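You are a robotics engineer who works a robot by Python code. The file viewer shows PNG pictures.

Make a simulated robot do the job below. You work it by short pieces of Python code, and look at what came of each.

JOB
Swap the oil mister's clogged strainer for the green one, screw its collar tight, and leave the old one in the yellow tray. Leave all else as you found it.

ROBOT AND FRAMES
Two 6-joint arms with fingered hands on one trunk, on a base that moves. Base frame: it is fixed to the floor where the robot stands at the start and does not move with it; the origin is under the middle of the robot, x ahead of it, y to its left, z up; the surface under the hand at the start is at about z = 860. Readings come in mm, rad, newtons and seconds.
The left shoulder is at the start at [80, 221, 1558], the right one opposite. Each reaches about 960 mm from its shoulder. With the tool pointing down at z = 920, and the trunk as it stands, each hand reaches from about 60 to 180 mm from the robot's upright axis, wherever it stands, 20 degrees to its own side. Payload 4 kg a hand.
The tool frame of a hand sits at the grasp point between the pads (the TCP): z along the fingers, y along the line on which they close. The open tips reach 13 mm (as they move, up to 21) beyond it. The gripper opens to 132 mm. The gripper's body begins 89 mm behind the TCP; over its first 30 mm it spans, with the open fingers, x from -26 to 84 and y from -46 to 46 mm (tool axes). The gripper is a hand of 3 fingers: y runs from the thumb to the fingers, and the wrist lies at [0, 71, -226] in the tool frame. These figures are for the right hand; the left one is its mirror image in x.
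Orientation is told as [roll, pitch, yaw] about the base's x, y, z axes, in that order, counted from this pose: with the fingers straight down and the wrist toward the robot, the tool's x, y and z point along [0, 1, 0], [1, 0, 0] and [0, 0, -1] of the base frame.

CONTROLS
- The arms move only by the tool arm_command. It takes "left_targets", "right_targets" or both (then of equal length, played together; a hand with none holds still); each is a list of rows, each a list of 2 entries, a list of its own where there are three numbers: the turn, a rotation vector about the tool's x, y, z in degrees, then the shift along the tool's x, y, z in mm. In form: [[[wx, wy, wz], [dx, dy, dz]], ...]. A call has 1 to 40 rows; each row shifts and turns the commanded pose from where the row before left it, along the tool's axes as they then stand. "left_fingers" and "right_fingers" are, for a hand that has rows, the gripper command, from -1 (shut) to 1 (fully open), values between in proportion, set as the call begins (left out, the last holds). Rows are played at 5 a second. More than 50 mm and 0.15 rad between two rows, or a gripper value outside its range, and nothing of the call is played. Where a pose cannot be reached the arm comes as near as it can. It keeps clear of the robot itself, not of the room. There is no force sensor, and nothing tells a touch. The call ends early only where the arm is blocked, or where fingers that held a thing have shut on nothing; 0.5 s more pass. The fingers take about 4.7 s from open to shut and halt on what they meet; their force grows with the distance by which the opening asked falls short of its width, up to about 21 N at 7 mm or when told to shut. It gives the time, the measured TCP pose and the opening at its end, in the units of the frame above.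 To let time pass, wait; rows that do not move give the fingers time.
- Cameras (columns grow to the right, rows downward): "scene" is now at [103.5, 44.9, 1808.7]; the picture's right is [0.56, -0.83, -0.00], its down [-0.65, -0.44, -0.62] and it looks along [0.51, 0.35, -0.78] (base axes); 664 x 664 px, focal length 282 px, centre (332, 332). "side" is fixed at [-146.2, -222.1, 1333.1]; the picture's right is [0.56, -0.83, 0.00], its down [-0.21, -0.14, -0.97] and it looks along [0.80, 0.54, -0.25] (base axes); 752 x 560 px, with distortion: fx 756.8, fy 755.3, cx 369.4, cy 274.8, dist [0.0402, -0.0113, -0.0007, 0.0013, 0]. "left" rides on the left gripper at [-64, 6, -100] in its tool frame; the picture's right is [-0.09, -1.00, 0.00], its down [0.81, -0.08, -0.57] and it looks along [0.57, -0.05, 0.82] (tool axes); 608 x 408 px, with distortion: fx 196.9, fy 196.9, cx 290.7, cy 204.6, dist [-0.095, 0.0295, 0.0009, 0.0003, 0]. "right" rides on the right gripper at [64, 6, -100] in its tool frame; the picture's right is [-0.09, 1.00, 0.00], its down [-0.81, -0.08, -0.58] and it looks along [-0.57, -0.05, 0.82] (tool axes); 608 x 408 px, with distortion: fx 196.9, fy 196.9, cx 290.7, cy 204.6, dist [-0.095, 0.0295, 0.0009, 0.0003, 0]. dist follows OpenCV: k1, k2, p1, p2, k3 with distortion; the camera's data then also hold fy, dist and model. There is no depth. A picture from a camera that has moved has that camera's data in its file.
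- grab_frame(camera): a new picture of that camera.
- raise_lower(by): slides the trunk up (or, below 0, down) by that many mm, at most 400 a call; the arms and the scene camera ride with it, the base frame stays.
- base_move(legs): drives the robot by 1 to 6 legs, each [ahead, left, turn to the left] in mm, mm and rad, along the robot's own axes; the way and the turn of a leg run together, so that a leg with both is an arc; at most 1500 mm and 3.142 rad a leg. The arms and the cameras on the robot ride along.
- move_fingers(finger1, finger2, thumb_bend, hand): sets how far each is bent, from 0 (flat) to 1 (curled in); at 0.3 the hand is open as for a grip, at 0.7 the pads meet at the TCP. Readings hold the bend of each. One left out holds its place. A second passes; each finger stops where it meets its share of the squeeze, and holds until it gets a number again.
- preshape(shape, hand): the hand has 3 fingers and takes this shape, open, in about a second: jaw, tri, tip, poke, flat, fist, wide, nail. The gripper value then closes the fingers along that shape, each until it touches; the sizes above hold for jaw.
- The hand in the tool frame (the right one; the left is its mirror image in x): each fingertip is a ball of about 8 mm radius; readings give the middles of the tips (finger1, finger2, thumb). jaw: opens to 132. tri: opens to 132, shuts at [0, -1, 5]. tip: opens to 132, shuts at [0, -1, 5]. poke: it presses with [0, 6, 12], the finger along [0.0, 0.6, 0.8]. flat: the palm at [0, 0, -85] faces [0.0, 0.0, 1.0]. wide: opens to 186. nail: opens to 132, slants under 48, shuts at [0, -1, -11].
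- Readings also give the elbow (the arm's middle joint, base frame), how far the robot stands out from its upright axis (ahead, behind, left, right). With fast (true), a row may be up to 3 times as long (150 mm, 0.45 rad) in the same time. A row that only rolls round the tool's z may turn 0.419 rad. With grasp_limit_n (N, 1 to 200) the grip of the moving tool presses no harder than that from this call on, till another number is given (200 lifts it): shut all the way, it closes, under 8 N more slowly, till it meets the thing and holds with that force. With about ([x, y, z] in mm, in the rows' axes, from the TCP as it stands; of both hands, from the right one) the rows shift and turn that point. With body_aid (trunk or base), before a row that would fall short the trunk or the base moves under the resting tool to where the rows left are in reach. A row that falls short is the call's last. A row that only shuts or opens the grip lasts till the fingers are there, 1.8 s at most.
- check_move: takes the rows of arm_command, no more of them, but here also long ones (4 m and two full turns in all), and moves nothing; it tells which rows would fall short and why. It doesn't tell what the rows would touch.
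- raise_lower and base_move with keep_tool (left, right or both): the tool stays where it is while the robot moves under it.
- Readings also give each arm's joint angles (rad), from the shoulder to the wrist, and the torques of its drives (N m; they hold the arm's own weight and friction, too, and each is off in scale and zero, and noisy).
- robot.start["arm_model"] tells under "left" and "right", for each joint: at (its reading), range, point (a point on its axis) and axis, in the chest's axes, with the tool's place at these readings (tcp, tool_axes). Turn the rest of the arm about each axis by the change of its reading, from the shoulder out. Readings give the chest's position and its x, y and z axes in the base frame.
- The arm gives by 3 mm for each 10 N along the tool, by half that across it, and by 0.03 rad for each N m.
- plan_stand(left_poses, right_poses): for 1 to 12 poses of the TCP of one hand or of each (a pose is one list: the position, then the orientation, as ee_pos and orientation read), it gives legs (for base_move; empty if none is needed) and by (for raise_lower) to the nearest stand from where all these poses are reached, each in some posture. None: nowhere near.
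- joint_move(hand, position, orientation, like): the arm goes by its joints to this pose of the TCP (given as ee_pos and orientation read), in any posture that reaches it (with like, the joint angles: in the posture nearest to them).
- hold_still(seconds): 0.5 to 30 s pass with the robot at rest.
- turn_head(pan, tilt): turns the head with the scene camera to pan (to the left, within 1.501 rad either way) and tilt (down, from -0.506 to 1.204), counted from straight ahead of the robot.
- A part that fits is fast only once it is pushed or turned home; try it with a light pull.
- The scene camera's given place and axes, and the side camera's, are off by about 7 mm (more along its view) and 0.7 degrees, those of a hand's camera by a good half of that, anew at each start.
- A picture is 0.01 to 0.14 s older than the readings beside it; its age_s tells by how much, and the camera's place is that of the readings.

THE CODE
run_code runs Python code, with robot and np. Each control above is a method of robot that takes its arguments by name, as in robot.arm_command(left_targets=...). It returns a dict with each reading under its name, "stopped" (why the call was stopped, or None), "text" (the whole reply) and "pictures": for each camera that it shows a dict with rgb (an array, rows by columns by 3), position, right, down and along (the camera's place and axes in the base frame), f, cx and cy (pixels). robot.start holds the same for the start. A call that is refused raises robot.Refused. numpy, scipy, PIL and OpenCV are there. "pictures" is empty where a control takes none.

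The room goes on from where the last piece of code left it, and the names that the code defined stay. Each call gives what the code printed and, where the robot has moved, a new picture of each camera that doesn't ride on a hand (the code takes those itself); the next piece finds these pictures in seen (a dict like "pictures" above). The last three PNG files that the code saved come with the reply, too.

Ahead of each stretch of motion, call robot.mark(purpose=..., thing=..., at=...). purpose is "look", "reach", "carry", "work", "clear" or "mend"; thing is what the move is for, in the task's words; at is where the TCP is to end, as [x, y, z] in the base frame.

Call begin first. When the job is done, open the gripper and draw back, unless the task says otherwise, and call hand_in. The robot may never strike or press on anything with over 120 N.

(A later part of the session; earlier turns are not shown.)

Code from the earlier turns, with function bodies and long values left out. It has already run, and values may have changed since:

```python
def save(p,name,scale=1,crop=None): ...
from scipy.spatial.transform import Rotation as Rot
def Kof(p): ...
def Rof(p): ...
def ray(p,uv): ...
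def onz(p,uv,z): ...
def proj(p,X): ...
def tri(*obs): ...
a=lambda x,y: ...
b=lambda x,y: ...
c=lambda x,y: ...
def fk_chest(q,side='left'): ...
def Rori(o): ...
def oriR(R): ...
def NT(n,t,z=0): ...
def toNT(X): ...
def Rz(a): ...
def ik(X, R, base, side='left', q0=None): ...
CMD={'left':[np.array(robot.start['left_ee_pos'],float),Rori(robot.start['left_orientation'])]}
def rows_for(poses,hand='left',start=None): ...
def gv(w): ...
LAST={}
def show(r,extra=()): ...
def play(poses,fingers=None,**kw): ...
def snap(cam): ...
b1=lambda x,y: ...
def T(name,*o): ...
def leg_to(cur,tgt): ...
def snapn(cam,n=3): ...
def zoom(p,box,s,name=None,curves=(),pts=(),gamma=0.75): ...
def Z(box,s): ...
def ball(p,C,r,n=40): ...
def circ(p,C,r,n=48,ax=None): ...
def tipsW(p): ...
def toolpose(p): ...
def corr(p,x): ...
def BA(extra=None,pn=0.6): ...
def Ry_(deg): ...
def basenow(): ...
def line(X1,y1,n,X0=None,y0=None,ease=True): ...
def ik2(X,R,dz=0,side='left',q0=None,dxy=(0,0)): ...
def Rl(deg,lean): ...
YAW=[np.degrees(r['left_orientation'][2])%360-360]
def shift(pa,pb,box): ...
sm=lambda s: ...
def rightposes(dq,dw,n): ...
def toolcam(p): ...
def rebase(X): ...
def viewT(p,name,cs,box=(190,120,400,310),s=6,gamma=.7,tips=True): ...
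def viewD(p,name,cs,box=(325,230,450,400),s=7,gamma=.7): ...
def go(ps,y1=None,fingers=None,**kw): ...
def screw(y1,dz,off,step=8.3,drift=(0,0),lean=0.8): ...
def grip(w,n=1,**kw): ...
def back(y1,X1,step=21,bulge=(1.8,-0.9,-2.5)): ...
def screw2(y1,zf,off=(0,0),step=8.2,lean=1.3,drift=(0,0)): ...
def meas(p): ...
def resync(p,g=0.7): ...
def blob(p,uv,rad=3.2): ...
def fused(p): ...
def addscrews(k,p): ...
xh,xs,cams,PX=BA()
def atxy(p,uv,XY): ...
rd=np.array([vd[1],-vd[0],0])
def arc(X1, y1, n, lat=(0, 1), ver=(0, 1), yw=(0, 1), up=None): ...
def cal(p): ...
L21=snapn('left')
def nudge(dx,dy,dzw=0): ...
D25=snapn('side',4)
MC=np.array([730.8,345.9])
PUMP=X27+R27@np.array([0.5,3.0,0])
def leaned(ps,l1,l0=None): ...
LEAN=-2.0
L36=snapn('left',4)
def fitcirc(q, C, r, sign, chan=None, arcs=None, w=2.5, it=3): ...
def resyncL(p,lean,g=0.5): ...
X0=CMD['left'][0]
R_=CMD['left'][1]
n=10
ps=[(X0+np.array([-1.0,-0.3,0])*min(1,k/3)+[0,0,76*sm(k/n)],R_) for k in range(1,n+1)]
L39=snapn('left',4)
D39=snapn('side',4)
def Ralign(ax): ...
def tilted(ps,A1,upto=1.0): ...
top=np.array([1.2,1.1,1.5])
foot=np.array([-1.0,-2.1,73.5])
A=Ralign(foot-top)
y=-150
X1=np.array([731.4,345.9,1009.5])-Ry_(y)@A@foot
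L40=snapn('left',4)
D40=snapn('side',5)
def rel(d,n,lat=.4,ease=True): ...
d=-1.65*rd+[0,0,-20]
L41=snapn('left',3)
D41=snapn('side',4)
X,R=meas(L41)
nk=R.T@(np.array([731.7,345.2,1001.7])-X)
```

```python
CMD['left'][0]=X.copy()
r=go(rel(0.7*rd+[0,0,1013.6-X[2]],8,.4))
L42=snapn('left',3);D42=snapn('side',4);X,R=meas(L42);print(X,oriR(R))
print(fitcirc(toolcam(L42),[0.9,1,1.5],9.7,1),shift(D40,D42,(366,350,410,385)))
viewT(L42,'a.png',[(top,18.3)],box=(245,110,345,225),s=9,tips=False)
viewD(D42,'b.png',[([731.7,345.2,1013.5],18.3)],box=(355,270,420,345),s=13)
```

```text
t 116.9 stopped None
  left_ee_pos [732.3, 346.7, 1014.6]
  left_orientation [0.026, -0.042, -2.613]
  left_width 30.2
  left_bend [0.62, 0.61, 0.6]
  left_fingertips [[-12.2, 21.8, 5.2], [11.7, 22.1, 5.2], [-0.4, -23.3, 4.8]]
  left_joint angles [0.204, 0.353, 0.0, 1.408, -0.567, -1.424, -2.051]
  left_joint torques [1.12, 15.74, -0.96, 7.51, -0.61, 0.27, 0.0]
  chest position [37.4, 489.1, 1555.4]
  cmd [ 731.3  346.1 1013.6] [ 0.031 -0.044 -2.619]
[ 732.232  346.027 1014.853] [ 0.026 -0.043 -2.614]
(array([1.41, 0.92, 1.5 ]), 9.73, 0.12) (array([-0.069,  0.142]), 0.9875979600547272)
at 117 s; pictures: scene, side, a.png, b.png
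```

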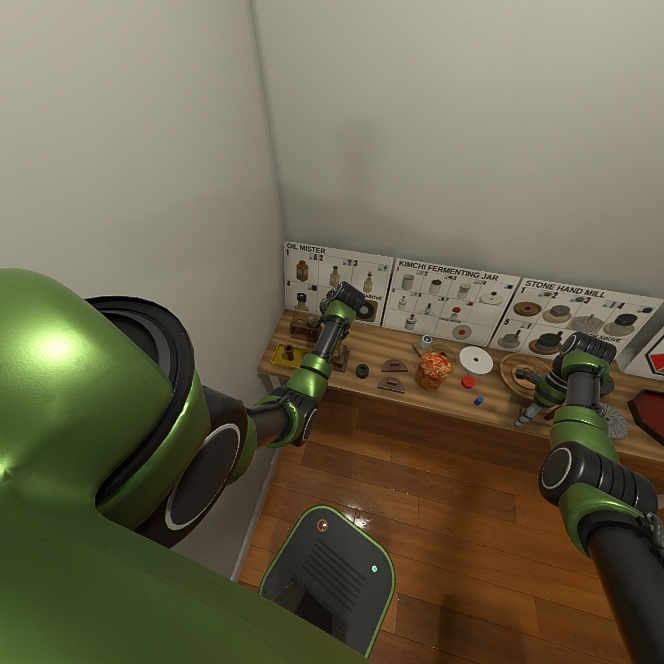

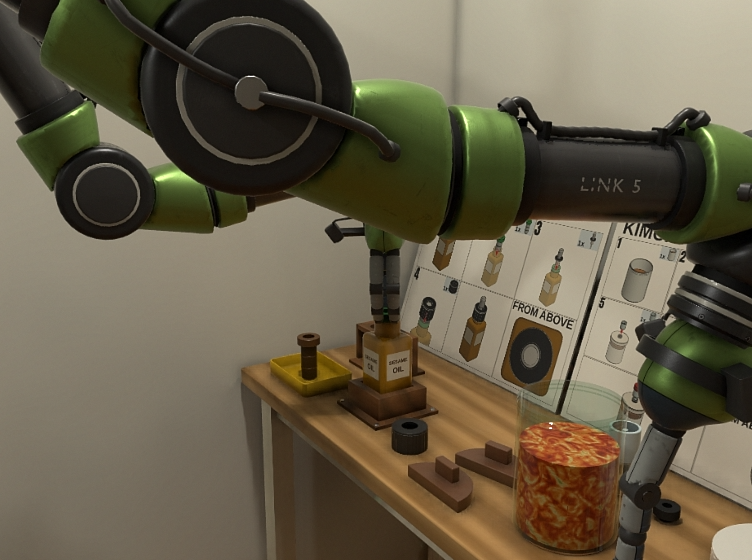

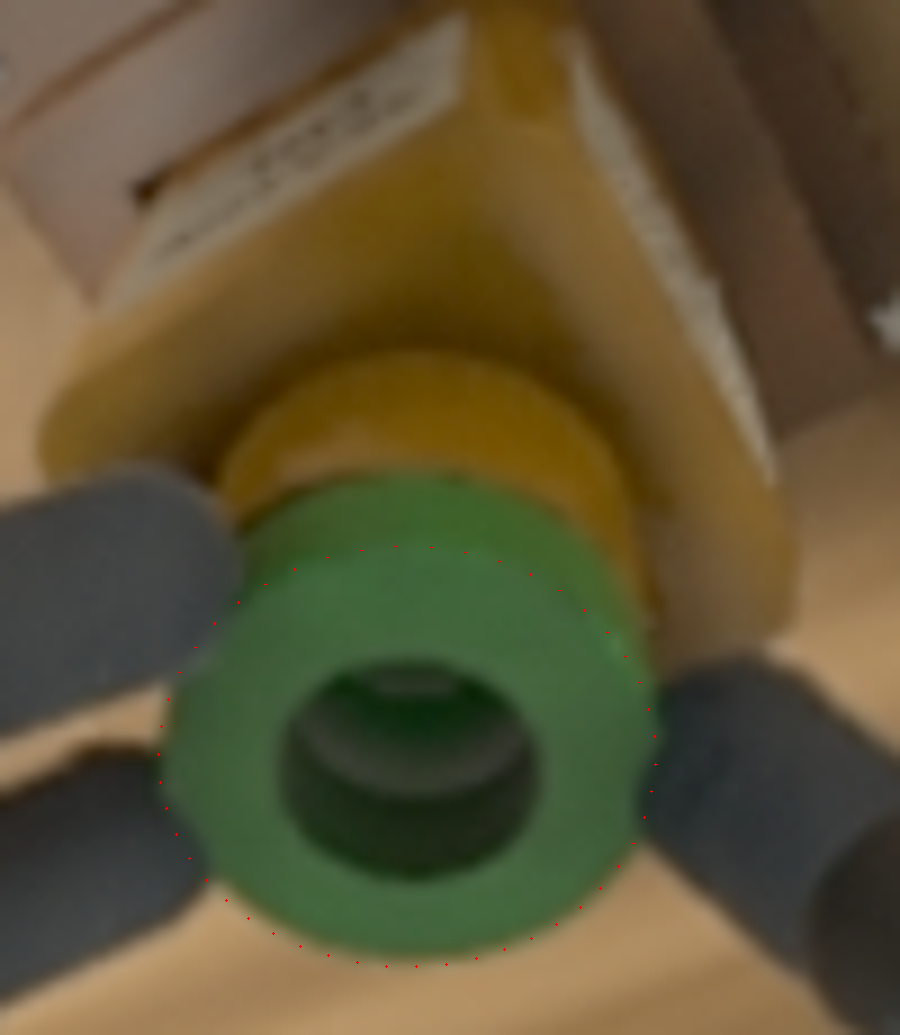

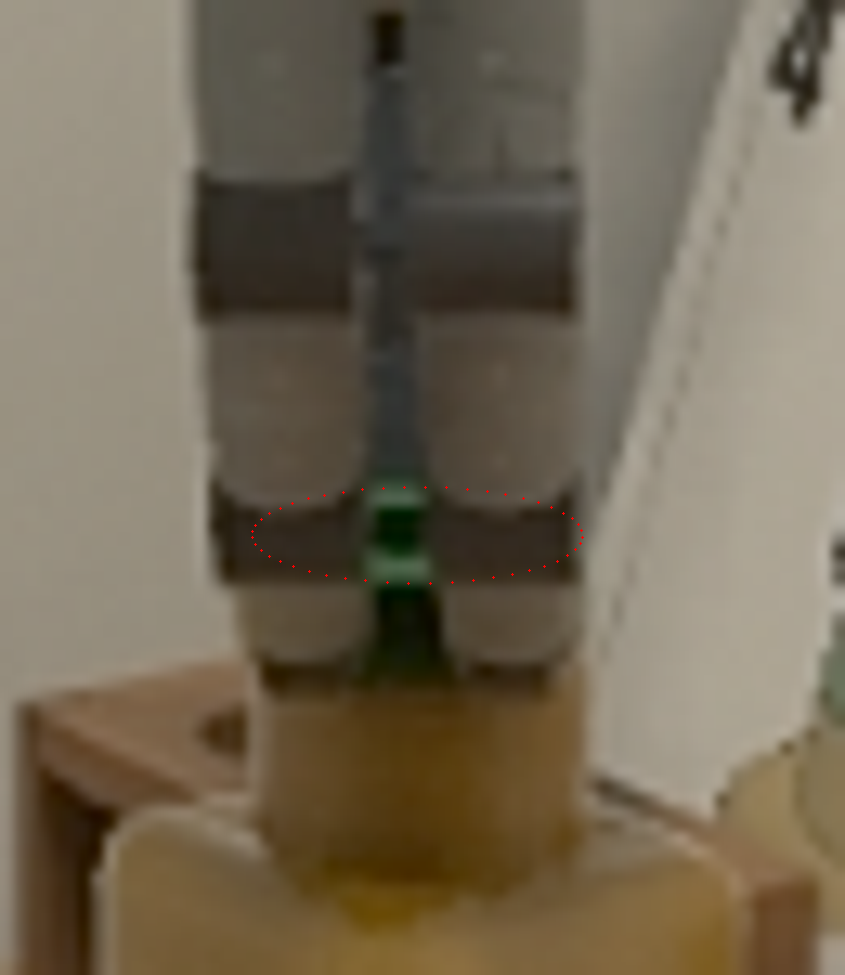

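```python
robot.mark(purpose='clear',thing="green strainer",at=[732,346,1040])
grip(50)
L43=snapn('left',3);X,R=meas(L43);print(fitcirc(cal(L43),[*MC,1013.5],9.7,1))
CMD['left']=[X,Rot.from_matrix([R,CMD['left'][1]]).mean().as_matrix()]
LEAN=-2.0;AL=Rot.from_euler('x',np.radians(LEAN)).as_matrix();y=-165
P2=np.r_[PUMP[:2],0]-Ry_(y)@np.array([0.7,2.8,0])
robot.mark(purpose='reach',thing="oil mister's pump",at=[*P2[:2],959])
r=go(tilted(arc(P2+[0,0,990],y,14,lat=(.2,.9),yw=(.2,.9),up=(1040,(0,.28),(.48,1))),AL),y)
L44=snapn('left',3);D44=snapn('side',4);X,R=meas(L44);print(X,oriR(R))
viewT(L44,'a.png',[(R.T@(np.r_[PUMP[:2],965.8]-X),8),(R.T@(np.r_[PUMP[:2],931]-X),18.3)],box=(230,110,360,240),s=8)
viewD(D44,'b.png',[([731.2,346,1013.5],18.3)],box=(355,270,420,345),s=13)
viewD(D25,'c.png',[([731.2,346,1013.5],18.3)],box=(355,270,420,345),s=13)
```

```text
t 118.1 stopped None
  left_ee_pos [732.3, 347.4, 1013.7]
  left_orientation [0.026, -0.044, -2.612]
  left_width 49.5
  left_bend [0.55, 0.55, 0.55]
  left_fingertips [[-12.9, 31.8, 5.0], [12.2, 32.9, 6.3], [-0.2, -33.9, 4.3]]
  left_joint angles [0.202, 0.353, 0.0, 1.407, -0.567, -1.422, -2.049]
  left_joint torques [1.82, 17.6, -1.16, 7.65, -0.64, 0.24, -0.05]
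  chest position [37.4, 489.1, 1555.4]
(array([ 732.15,  345.08, 1013.5 ]), 9.79, 0.09)
t 121.9 stopped None
  left_ee_pos [862.7, 416.5, 988.9]
  left_orientation [0.001, -0.037, -2.878]
  left_width 49.8
  left_bend [0.55, 0.55, 0.55]
  left_fingertips [[-11.4, 33.7, 4.7], [12.2, 32.9, 6.3], [-0.2, -33.9, 4.3]]
  left_joint angles [0.433, 0.609, 0.0, 0.927, -0.422, -1.005, -2.41]
  left_joint torques [1.67, 21.47, -1.13, 8.58, -0.41, 0.23, -0.09]
  chest position [37.6, 489.1, 1556.6]
  cmd [862.2 415.7 990. ] [ 0.    -0.035 -2.88 ]
[861.748 416.952 989.891] [-0.    -0.036 -2.878]
at 122 s; pictures: scene, side, a.png, b.png, c.png
```

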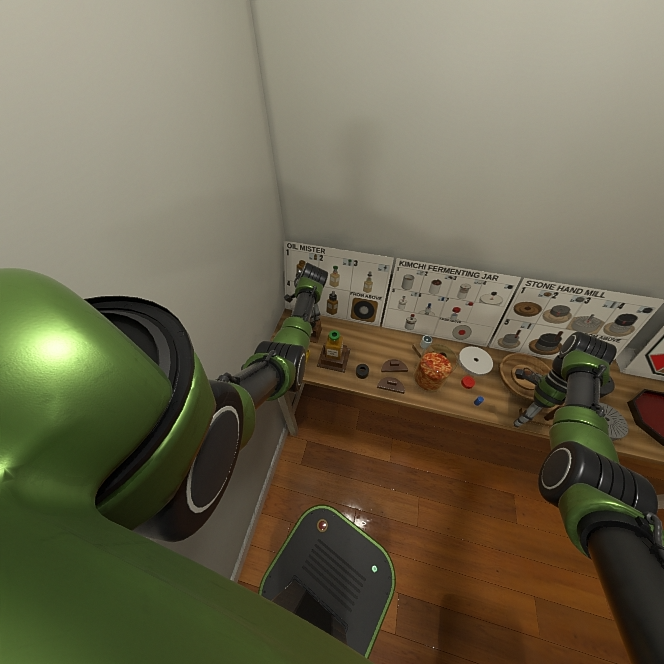

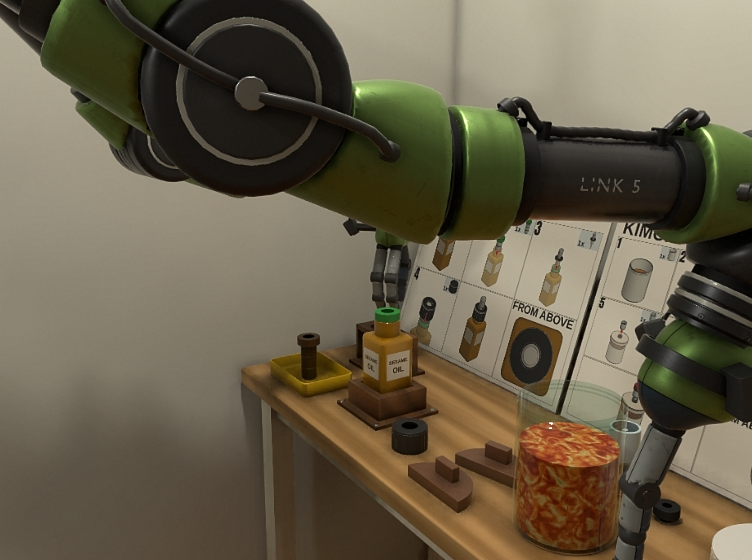

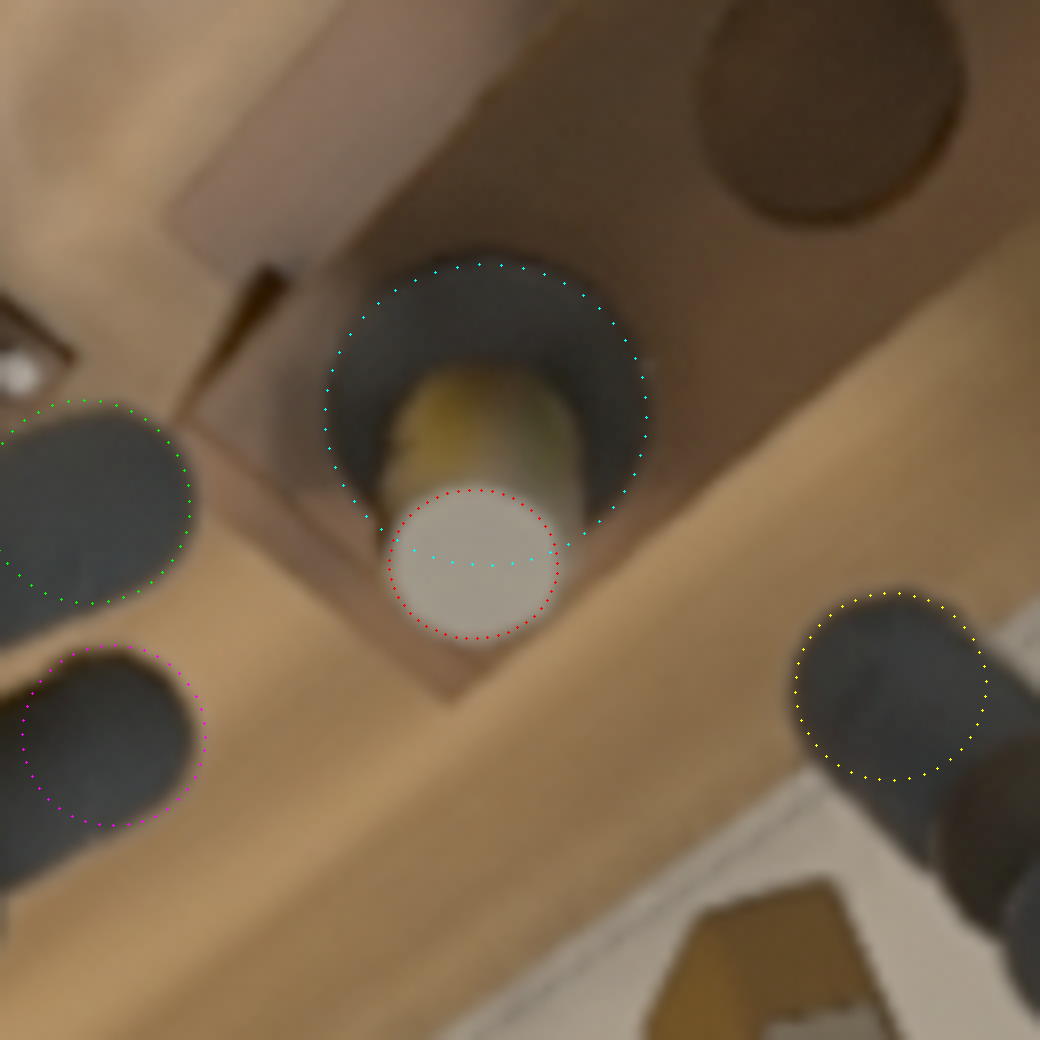

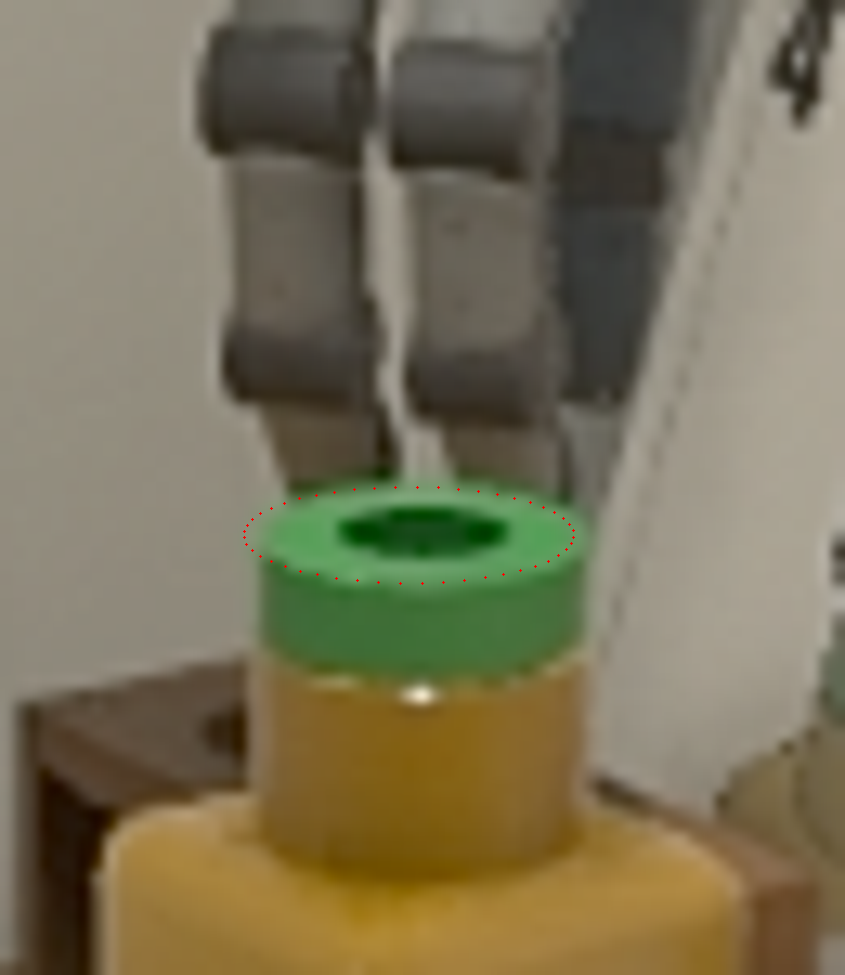

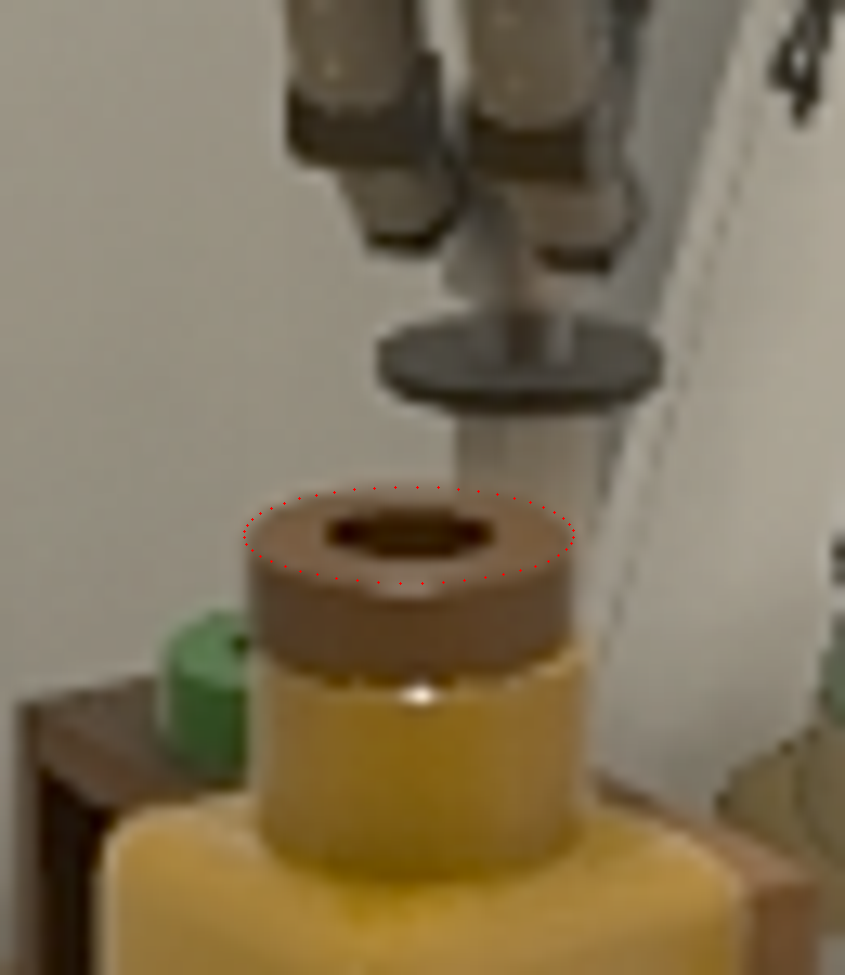

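```python
resyncL(L44,LEAN,0)
r=go(leaned(arc(P2+[0,0,959.3],-165,5,lat=(0,.6)),LEAN),-165,fingers=gv(32))
L45=snapn('left',3);X,R=meas(L45);print(X,oriR(R))
f=fitcirc(toolcam(L45),[0.7,2.8,X[2]-965.8],8.4,-1,chan=[0,0,1],w=2);print(f)
viewT(L45,'a.png',[(f[0],f[1])],box=(230,110,360,240),s=7)
dx,dy=f[0][0]-0.7,f[0][1]-3.0
if abs(dx)<3 and abs(dy)<3:
    resyncL(L45,LEAN,0)
    robot.mark(purpose='carry',thing="oil mister's pump",at=[734,346,1044])
    r=play([(nudge(dx,dy,0),CMD['left'][1])]*8,-1,grasp_limit_n=16)
    L46=snapn('left',3);X,R=meas(L46);print(X,oriR(R))
    f=fitcirc(toolcam(L46),[0.7,3.3,X[2]-965.8],8.4,-1,chan=[0,0,1],w=2);print(f)
    viewT(L46,'b.png',[(f[0],f[1]),([0.7,2,28.3],18.3)],box=(230,110,360,240),s=7)
```

```text
t 123.4 stopped None
  left_ee_pos [863.0, 415.2, 960.9]
  left_orientation [0.0, -0.038, -2.878]
  left_width 31.3
  left_bend [0.6, 0.6, 0.61]
  left_fingertips [[-12.8, 23.7, 5.5], [12.6, 24.7, 5.6], [-0.5, -25.1, 3.6]]
  left_joint angles [0.431, 0.642, 0.0, 0.784, -0.456, -0.906, -2.351]
  left_joint torques [1.29, 21.45, -1.52, 8.81, -0.6, 0.36, -0.02]
  chest position [37.6, 489.1, 1556.6]
  cmd [862.2 415.7 959.3] [ 0.    -0.035 -2.88 ]
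[862.071 415.024 960.776] [ 0.001 -0.038 -2.879]
(array([-0.2 ,  3.3 , -5.02]), 8.2, 0.2)
t 126.4 stopped None
  left_ee_pos [862.5, 415.1, 959.9]
  left_orientation [-0.002, -0.038, -2.878]
  left_width 11.5
  left_bend [0.67, 0.68, 0.66]
  left_fingertips [[-12.0, 12.8, 4.9], [12.0, 12.1, 5.0], [-0.3, -13.8, 3.6]]
  left_joint angles [0.431, 0.641, 0.0, 0.785, -0.457, -0.904, -2.351]
  left_joint torques [1.53, 22.12, -1.33, 7.89, -0.52, 0.3, -0.09]
  chest position [37.7, 489.1, 1556.6]
  cmd [861.5 415.8 960.8] [ 0.    -0.035 -2.879]
[862.304 415.346 959.839] [-0.002 -0.038 -2.879]
(array([ 0.5 ,  3.15, -5.96]), 8.23, 0.12)
at 126 s; pictures: scene, side, a.png, b.png
```

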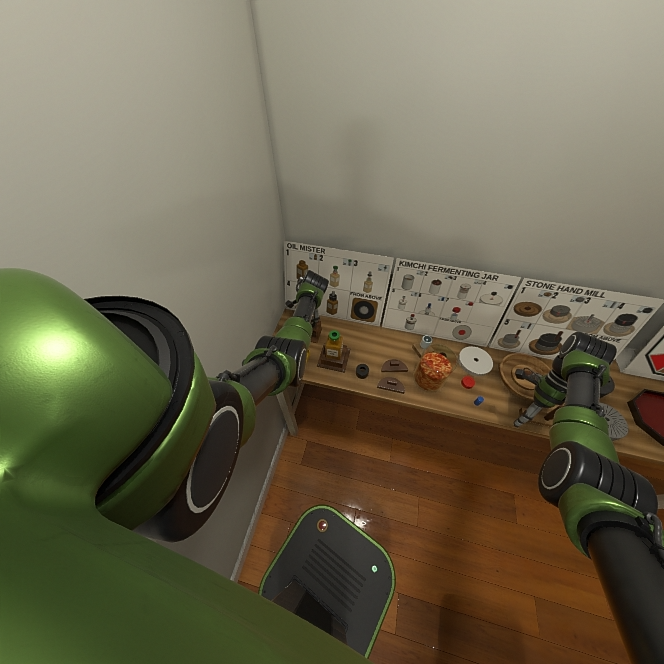

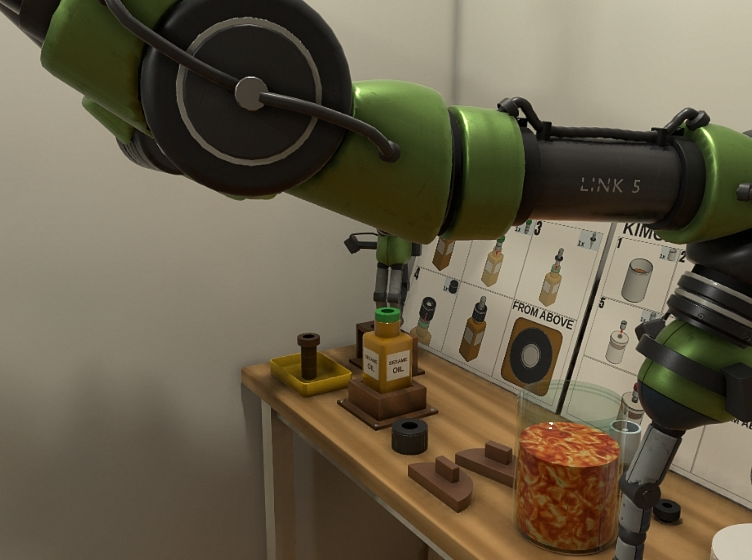

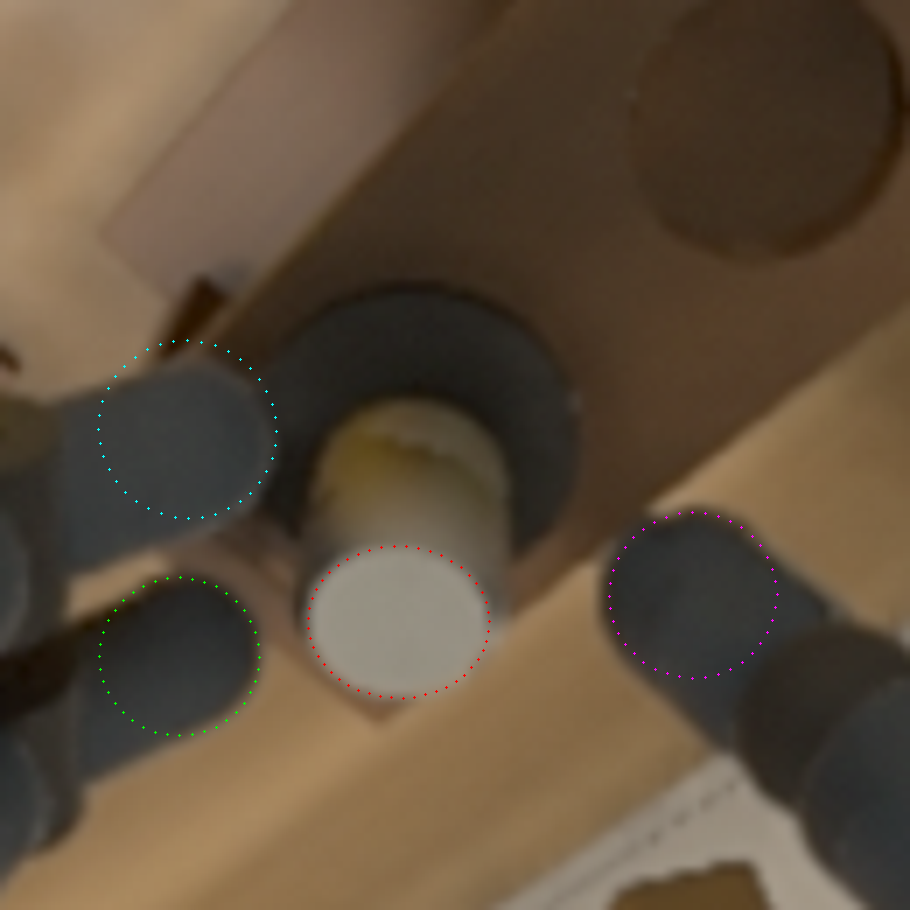

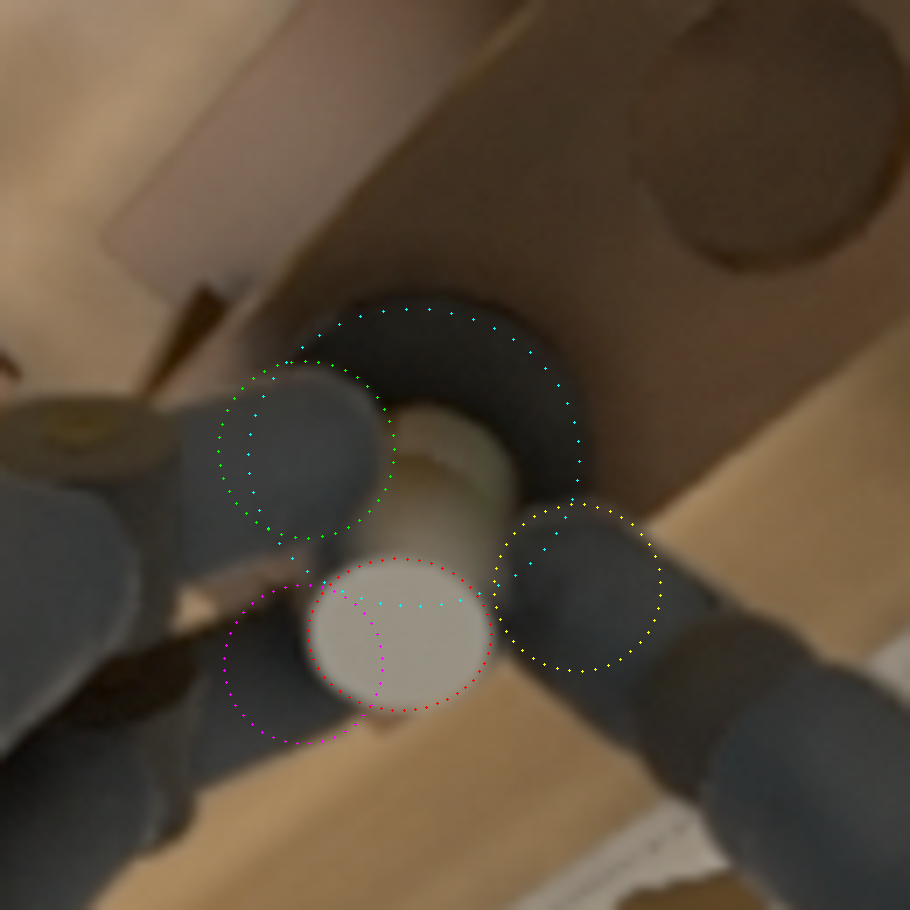

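```python
up=LAST['trunk travel left (down, up)'][1];print(up)
r=robot.raise_lower(by=up-0.7);show(r,['trunk travel left (down, up)'])
L47=snapn('left',2);resyncL(L47,LEAN,0.3)
BORE=np.array([732.1,345.1])
X1=np.r_[BORE,1111]-Ry_(-165)@np.array([0,2.0,0])
r=go(leaned(arc(X1,-165,14,lat=(.3,1),ver=(0,.68)),LEAN),-165)
L48=snapn('left',4);D48=snapn('side',4);X,R=meas(L48);print(X,oriR(R))
viewT(L48,'a.png',[(R.T@(np.r_[BORE,1013.5]-X),9.7)],box=(240,95,345,225),s=10,tips=False)
viewD(D48,'b.png',[],box=(355,230,420,345),s=11)
```

```text
31.0
t 127.6 stopped None
  left_ee_pos [863.8, 415.4, 989.9]
  left_orientation [-0.002, -0.038, -2.878]
  left_width 11.7
  left_bend [0.67, 0.68, 0.66]
  left_fingertips [[-12.0, 12.8, 4.9], [12.0, 12.1, 5.0], [0.6, -13.2, 3.7]]
  left_joint angles [0.433, 0.641, 0.0, 0.784, -0.456, -0.904, -2.353]
  left_joint torques [1.92, 21.71, -1.19, 8.2, -0.4, 0.21, -0.06]
  chest position [38.7, 488.3, 1586.2]
  trunk travel left (down, up) [-840.0, 0.0]
t 131.2 stopped None
  left_ee_pos [732.7, 344.8, 1112.4]
  left_orientation [-0.001, -0.034, -2.876]
  left_width 11.6
  left_bend [0.67, 0.68, 0.66]
  left_fingertips [[-12.0, 12.8, 4.9], [12.0, 12.1, 5.0], [0.2, -13.7, 2.3]]
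  left_joint angles [0.213, 0.36, 0.0, 1.595, -0.469, -1.473, -2.391]
  left_joint torques [1.99, 18.22, -0.97, 7.65, -0.53, 0.37, -0.14]
  chest position [38.1, 488.9, 1586.2]
  cmd [ 734.   345.6 1111. ] [ 0.    -0.035 -2.88 ]
[ 732.198  345.197 1112.124] [ 0.    -0.034 -2.877]
at 131 s; pictures: scene, side, a.png, b.png
```

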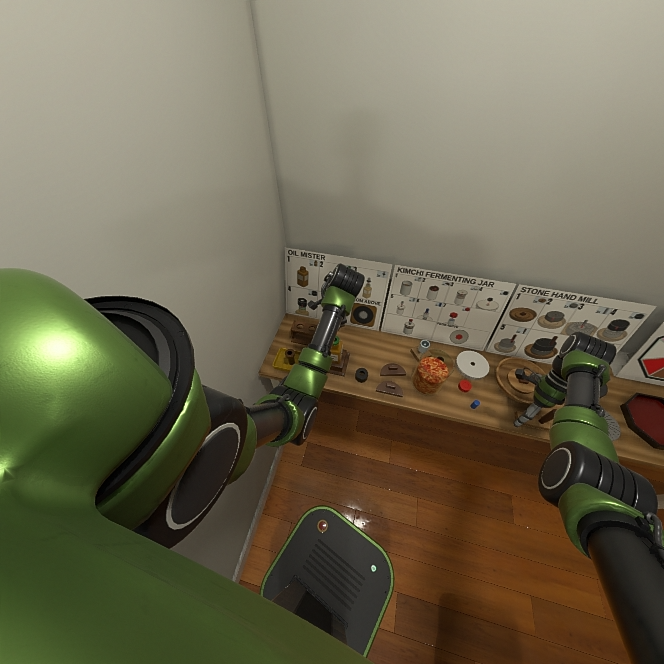

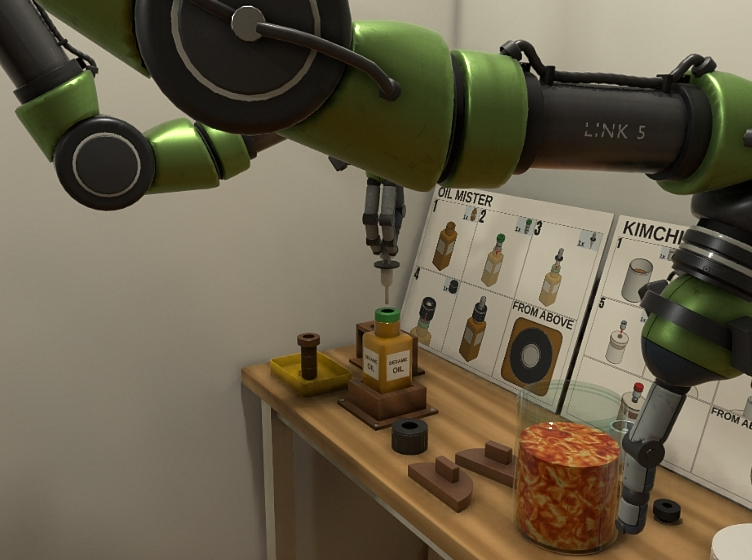

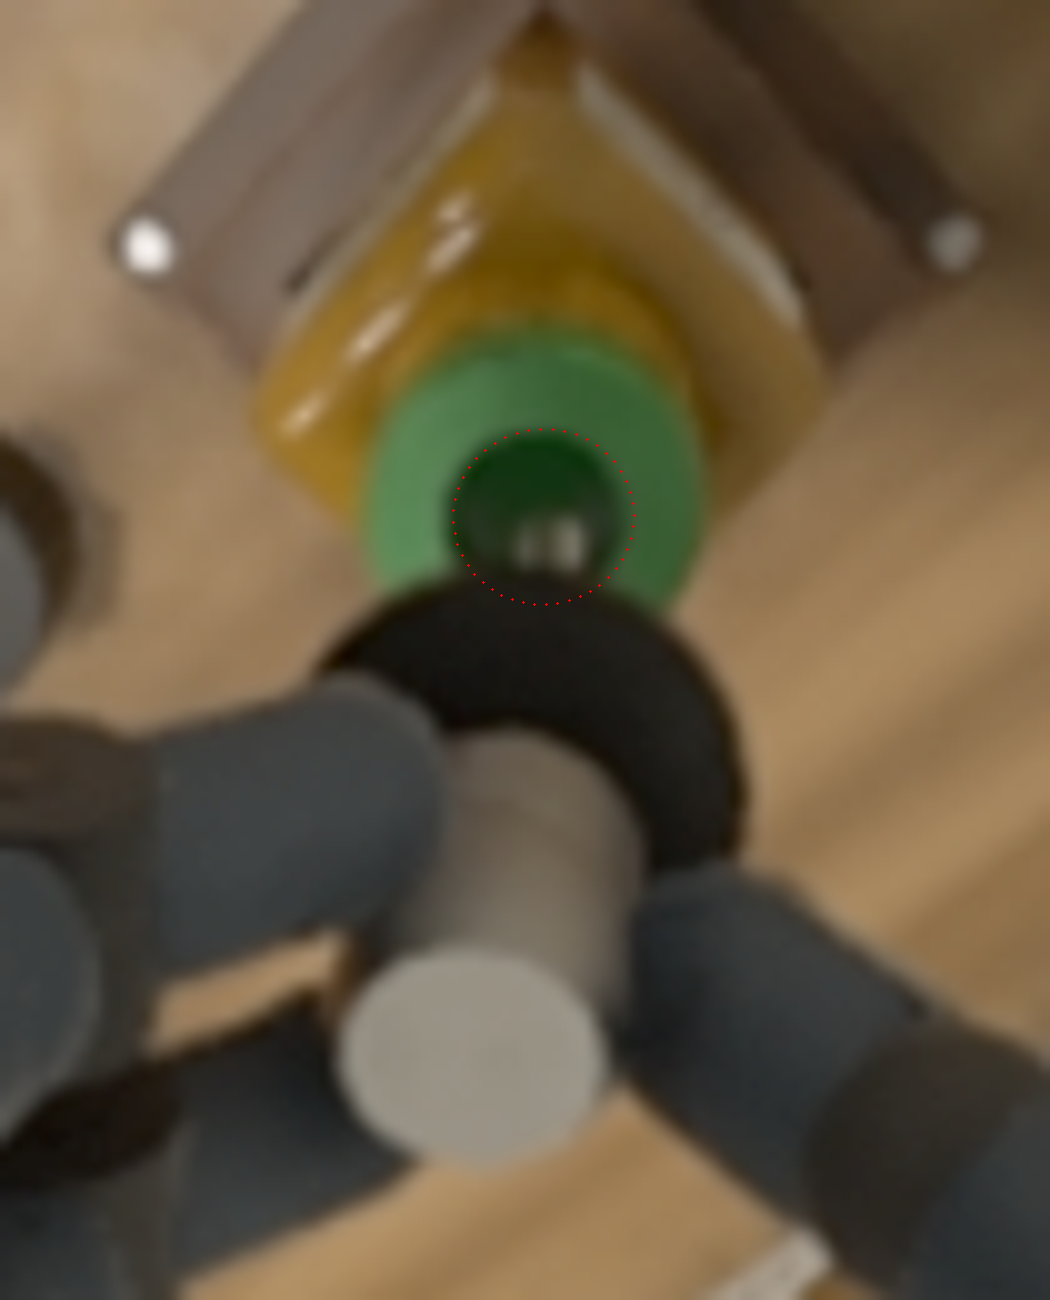

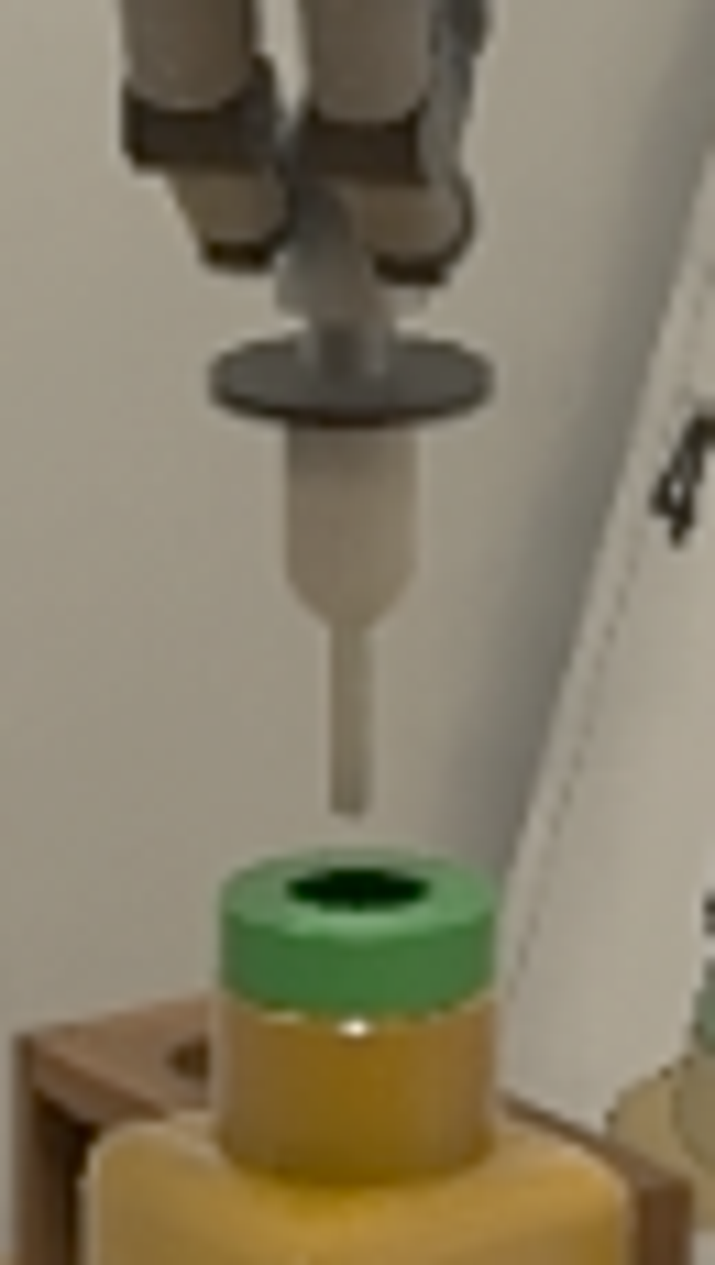

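```python
zq=Z((240,95,345,225),10);zs=Z((355,230,420,345),11);q=toolcam(L48);qw=cal(L48);Dq=corr(D48,xs)
top=fitcirc(q,[0.5,3.1,-5.7],8.3,-1,chan=[0,0,1],w=2)[0];tip=onz(q,zq(551,541),89.3)
bore=onz(qw,zq(534,519),1013.5);tipw=X+R@tip
ds=(atxy(Dq,zs(358,888),BORE)-atxy(Dq,zs(349,812),BORE))
print(top,tip,bore,tipw,'lateral by hand cam',(bore-tipw)@rd,'by side',ds@rd,ds[2])
A=Ralign(tip-top);mid=top+(tip-top)*0.55
tgt=bore+rd*(ds@rd-(bore-tipw)@rd)*0.6
CMD['left']=[X,R]
X1=tgt-Ry_(-165)@A@mid;X1[2]=1058;print(X1)
r=go(tilted(arc(X1,-165,9,lat=(0,.4)),A,.4),-165)
L49=snapn('left',3);D49=snapn('side',4);X,R=meas(L49);print(X,oriR(R),fitcirc(toolcam(L49),[0.5,3.1,-5.7],8.3,-1,chan=[0,0,1],w=2))
viewT(L49,'a.png',[(R.T@(np.r_[bore[:2],1013.5]-X),18.3)],box=(240,95,345,225),s=9,tips=False)
viewD(D49,'b.png',[],box=(355,255,420,345),s=12)
```

```text
[ 0.87  3.01 -5.7 ] [-0.751 -3.766 89.3  ] [ 731.123  344.706 1013.5  ] [ 732.682  346.089 1022.747] lateral by hand cam 0.31372482549640596 by side 1.1908826615616066 -10.396113013384252
[ 733.715  345.68  1058.   ]
t 133.5 stopped None
  left_ee_pos [732.8, 344.9, 1058.0]
  left_orientation [0.015, -0.069, -2.877]
  left_width 11.6
  left_bend [0.67, 0.68, 0.66]
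  left_fingertips [[-12.0, 12.8, 4.9], [12.0, 12.1, 5.0], [0.2, -13.7, 2.3]]
  left_joint angles [0.229, 0.342, 0.0, 1.466, -0.438, -1.353, -2.335]
  left_joint torques [1.41, 17.02, -0.9, 8.77, -0.55, 0.41, -0.07]
  chest position [38.0, 488.9, 1586.2]
  cmd [ 733.7  345.7 1058. ] [ 0.017 -0.071 -2.88 ]
[ 733.078  344.662 1058.443] [ 0.016 -0.069 -2.878] (array([ 0.8 ,  3.06, -5.7 ]), 8.27, 0.15)
at 133 s; pictures: scene, side, a.png, b.png
```

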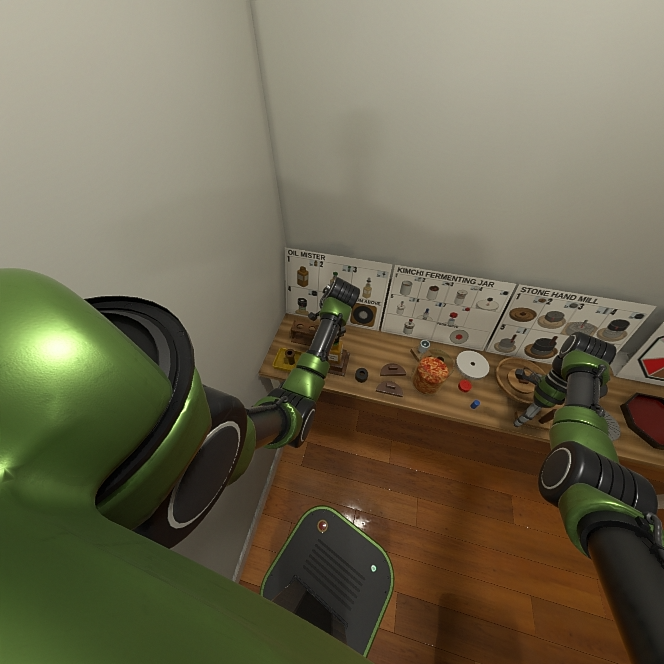

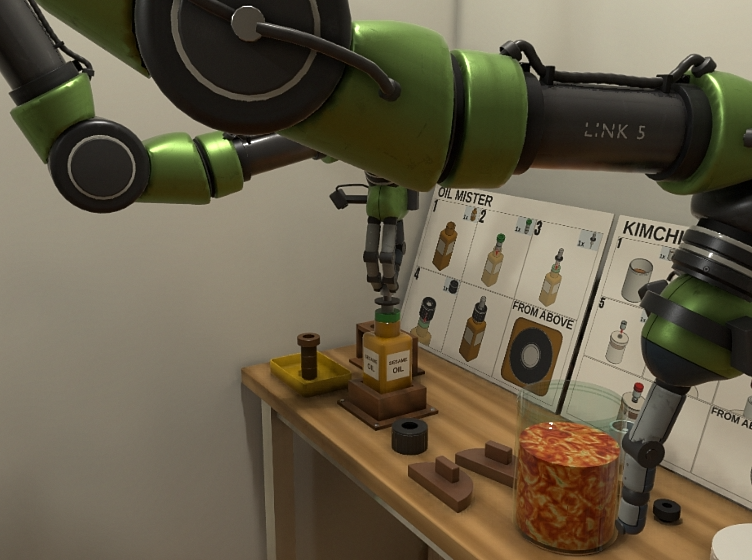

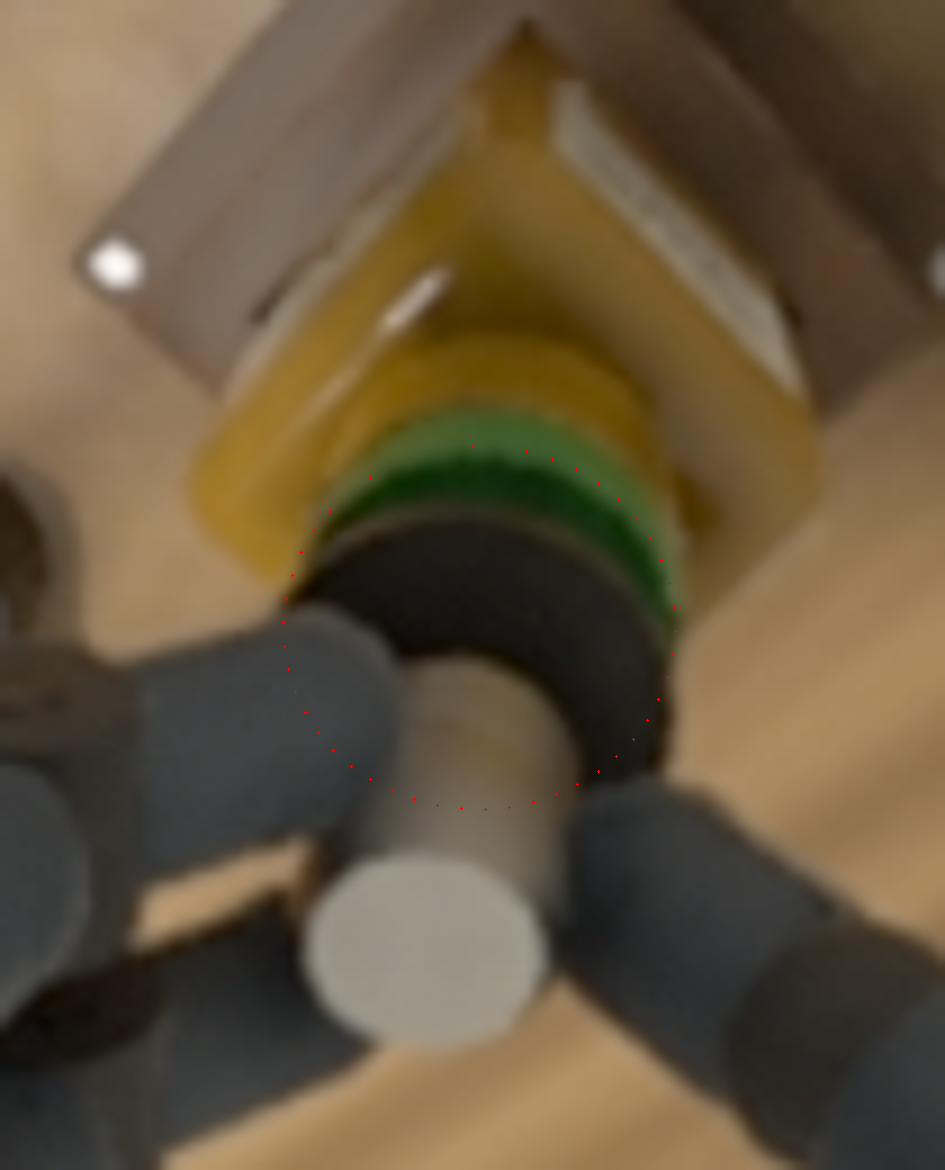

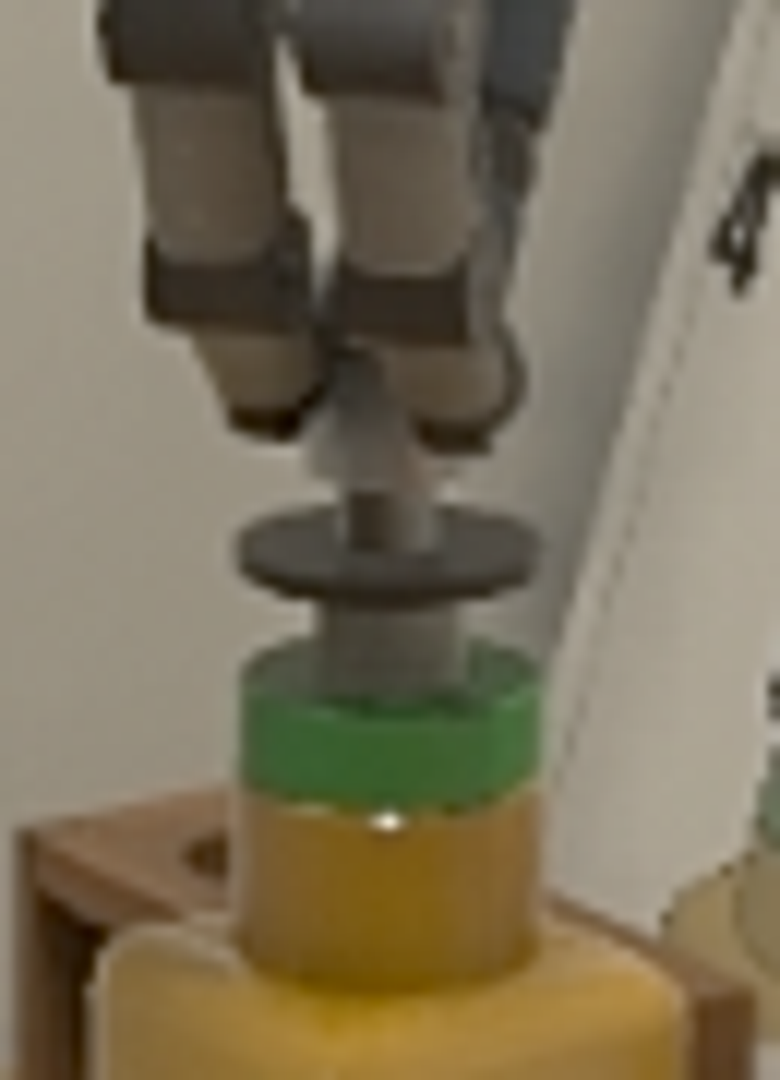

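```python
CMD['left'][0]=X.copy()
r=go(rel(Ry_(-165)@np.array([0.2,-0.6,0])+[0,0,-14.3],4,.5))
robot.mark(purpose='clear',thing="oil mister's pump",at=[733,345,1075])
grip(38)
L50=snapn('left',3);D50=snapn('side',4);X,R=meas(L50);print(X,oriR(R),fitcirc(cal(L50),[*MC,1050.8],8.3,-1,chan=[0,0,1],w=2))
print('before',fitcirc(cal(L21),[*MC,1050.8],8.3,-1,chan=[0,0,1],w=2))
viewT(L50,'a.png',[],box=(230,110,360,240),s=8,tips=False)
viewD(D50,'b.png',[([731.4,345.4,1016.3],18.3)],box=(355,255,420,345),s=12)
```

```text
t 135.2 stopped None
  left_ee_pos [734.6, 344.6, 1044.4]
  left_orientation [0.015, -0.069, -2.877]
  left_width 11.7
  left_bend [0.67, 0.68, 0.66]
  left_fingertips [[-12.0, 12.8, 4.9], [12.0, 12.1, 5.0], [0.2, -13.7, 2.3]]
  left_joint angles [0.23, 0.342, 0.0, 1.426, -0.442, -1.312, -2.318]
  left_joint torques [2.35, 15.94, -1.2, 6.99, -0.46, 0.36, -0.05]
  chest position [37.3, 489.6, 1586.2]
  cmd [ 733.7  344.6 1044.1] [ 0.017 -0.071 -2.88 ]
t 136.4 stopped None
  left_ee_pos [733.2, 344.7, 1042.1]
  left_orientation [0.015, -0.069, -2.877]
  left_width 38.1
  left_bend [0.59, 0.59, 0.58]
  left_fingertips [[-12.5, 26.2, 5.0], [12.4, 26.8, 4.9], [-0.5, -27.8, 3.9]]
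  left_joint angles [0.23, 0.34, 0.0, 1.422, -0.442, -1.311, -2.318]
  left_joint torques [1.47, 17.18, -0.95, 8.37, -0.49, 0.27, -0.05]
  chest position [37.6, 489.6, 1586.1]
[ 733.648  344.92  1042.273] [ 0.017 -0.069 -2.878] (array([ 731.43,  343.32, 1050.8 ]), 8.21, 0.13)
before (array([ 730.66,  344.55, 1050.8 ]), 8.19, 0.12)
at 136 s; pictures: scene, side, a.png, b.png
```

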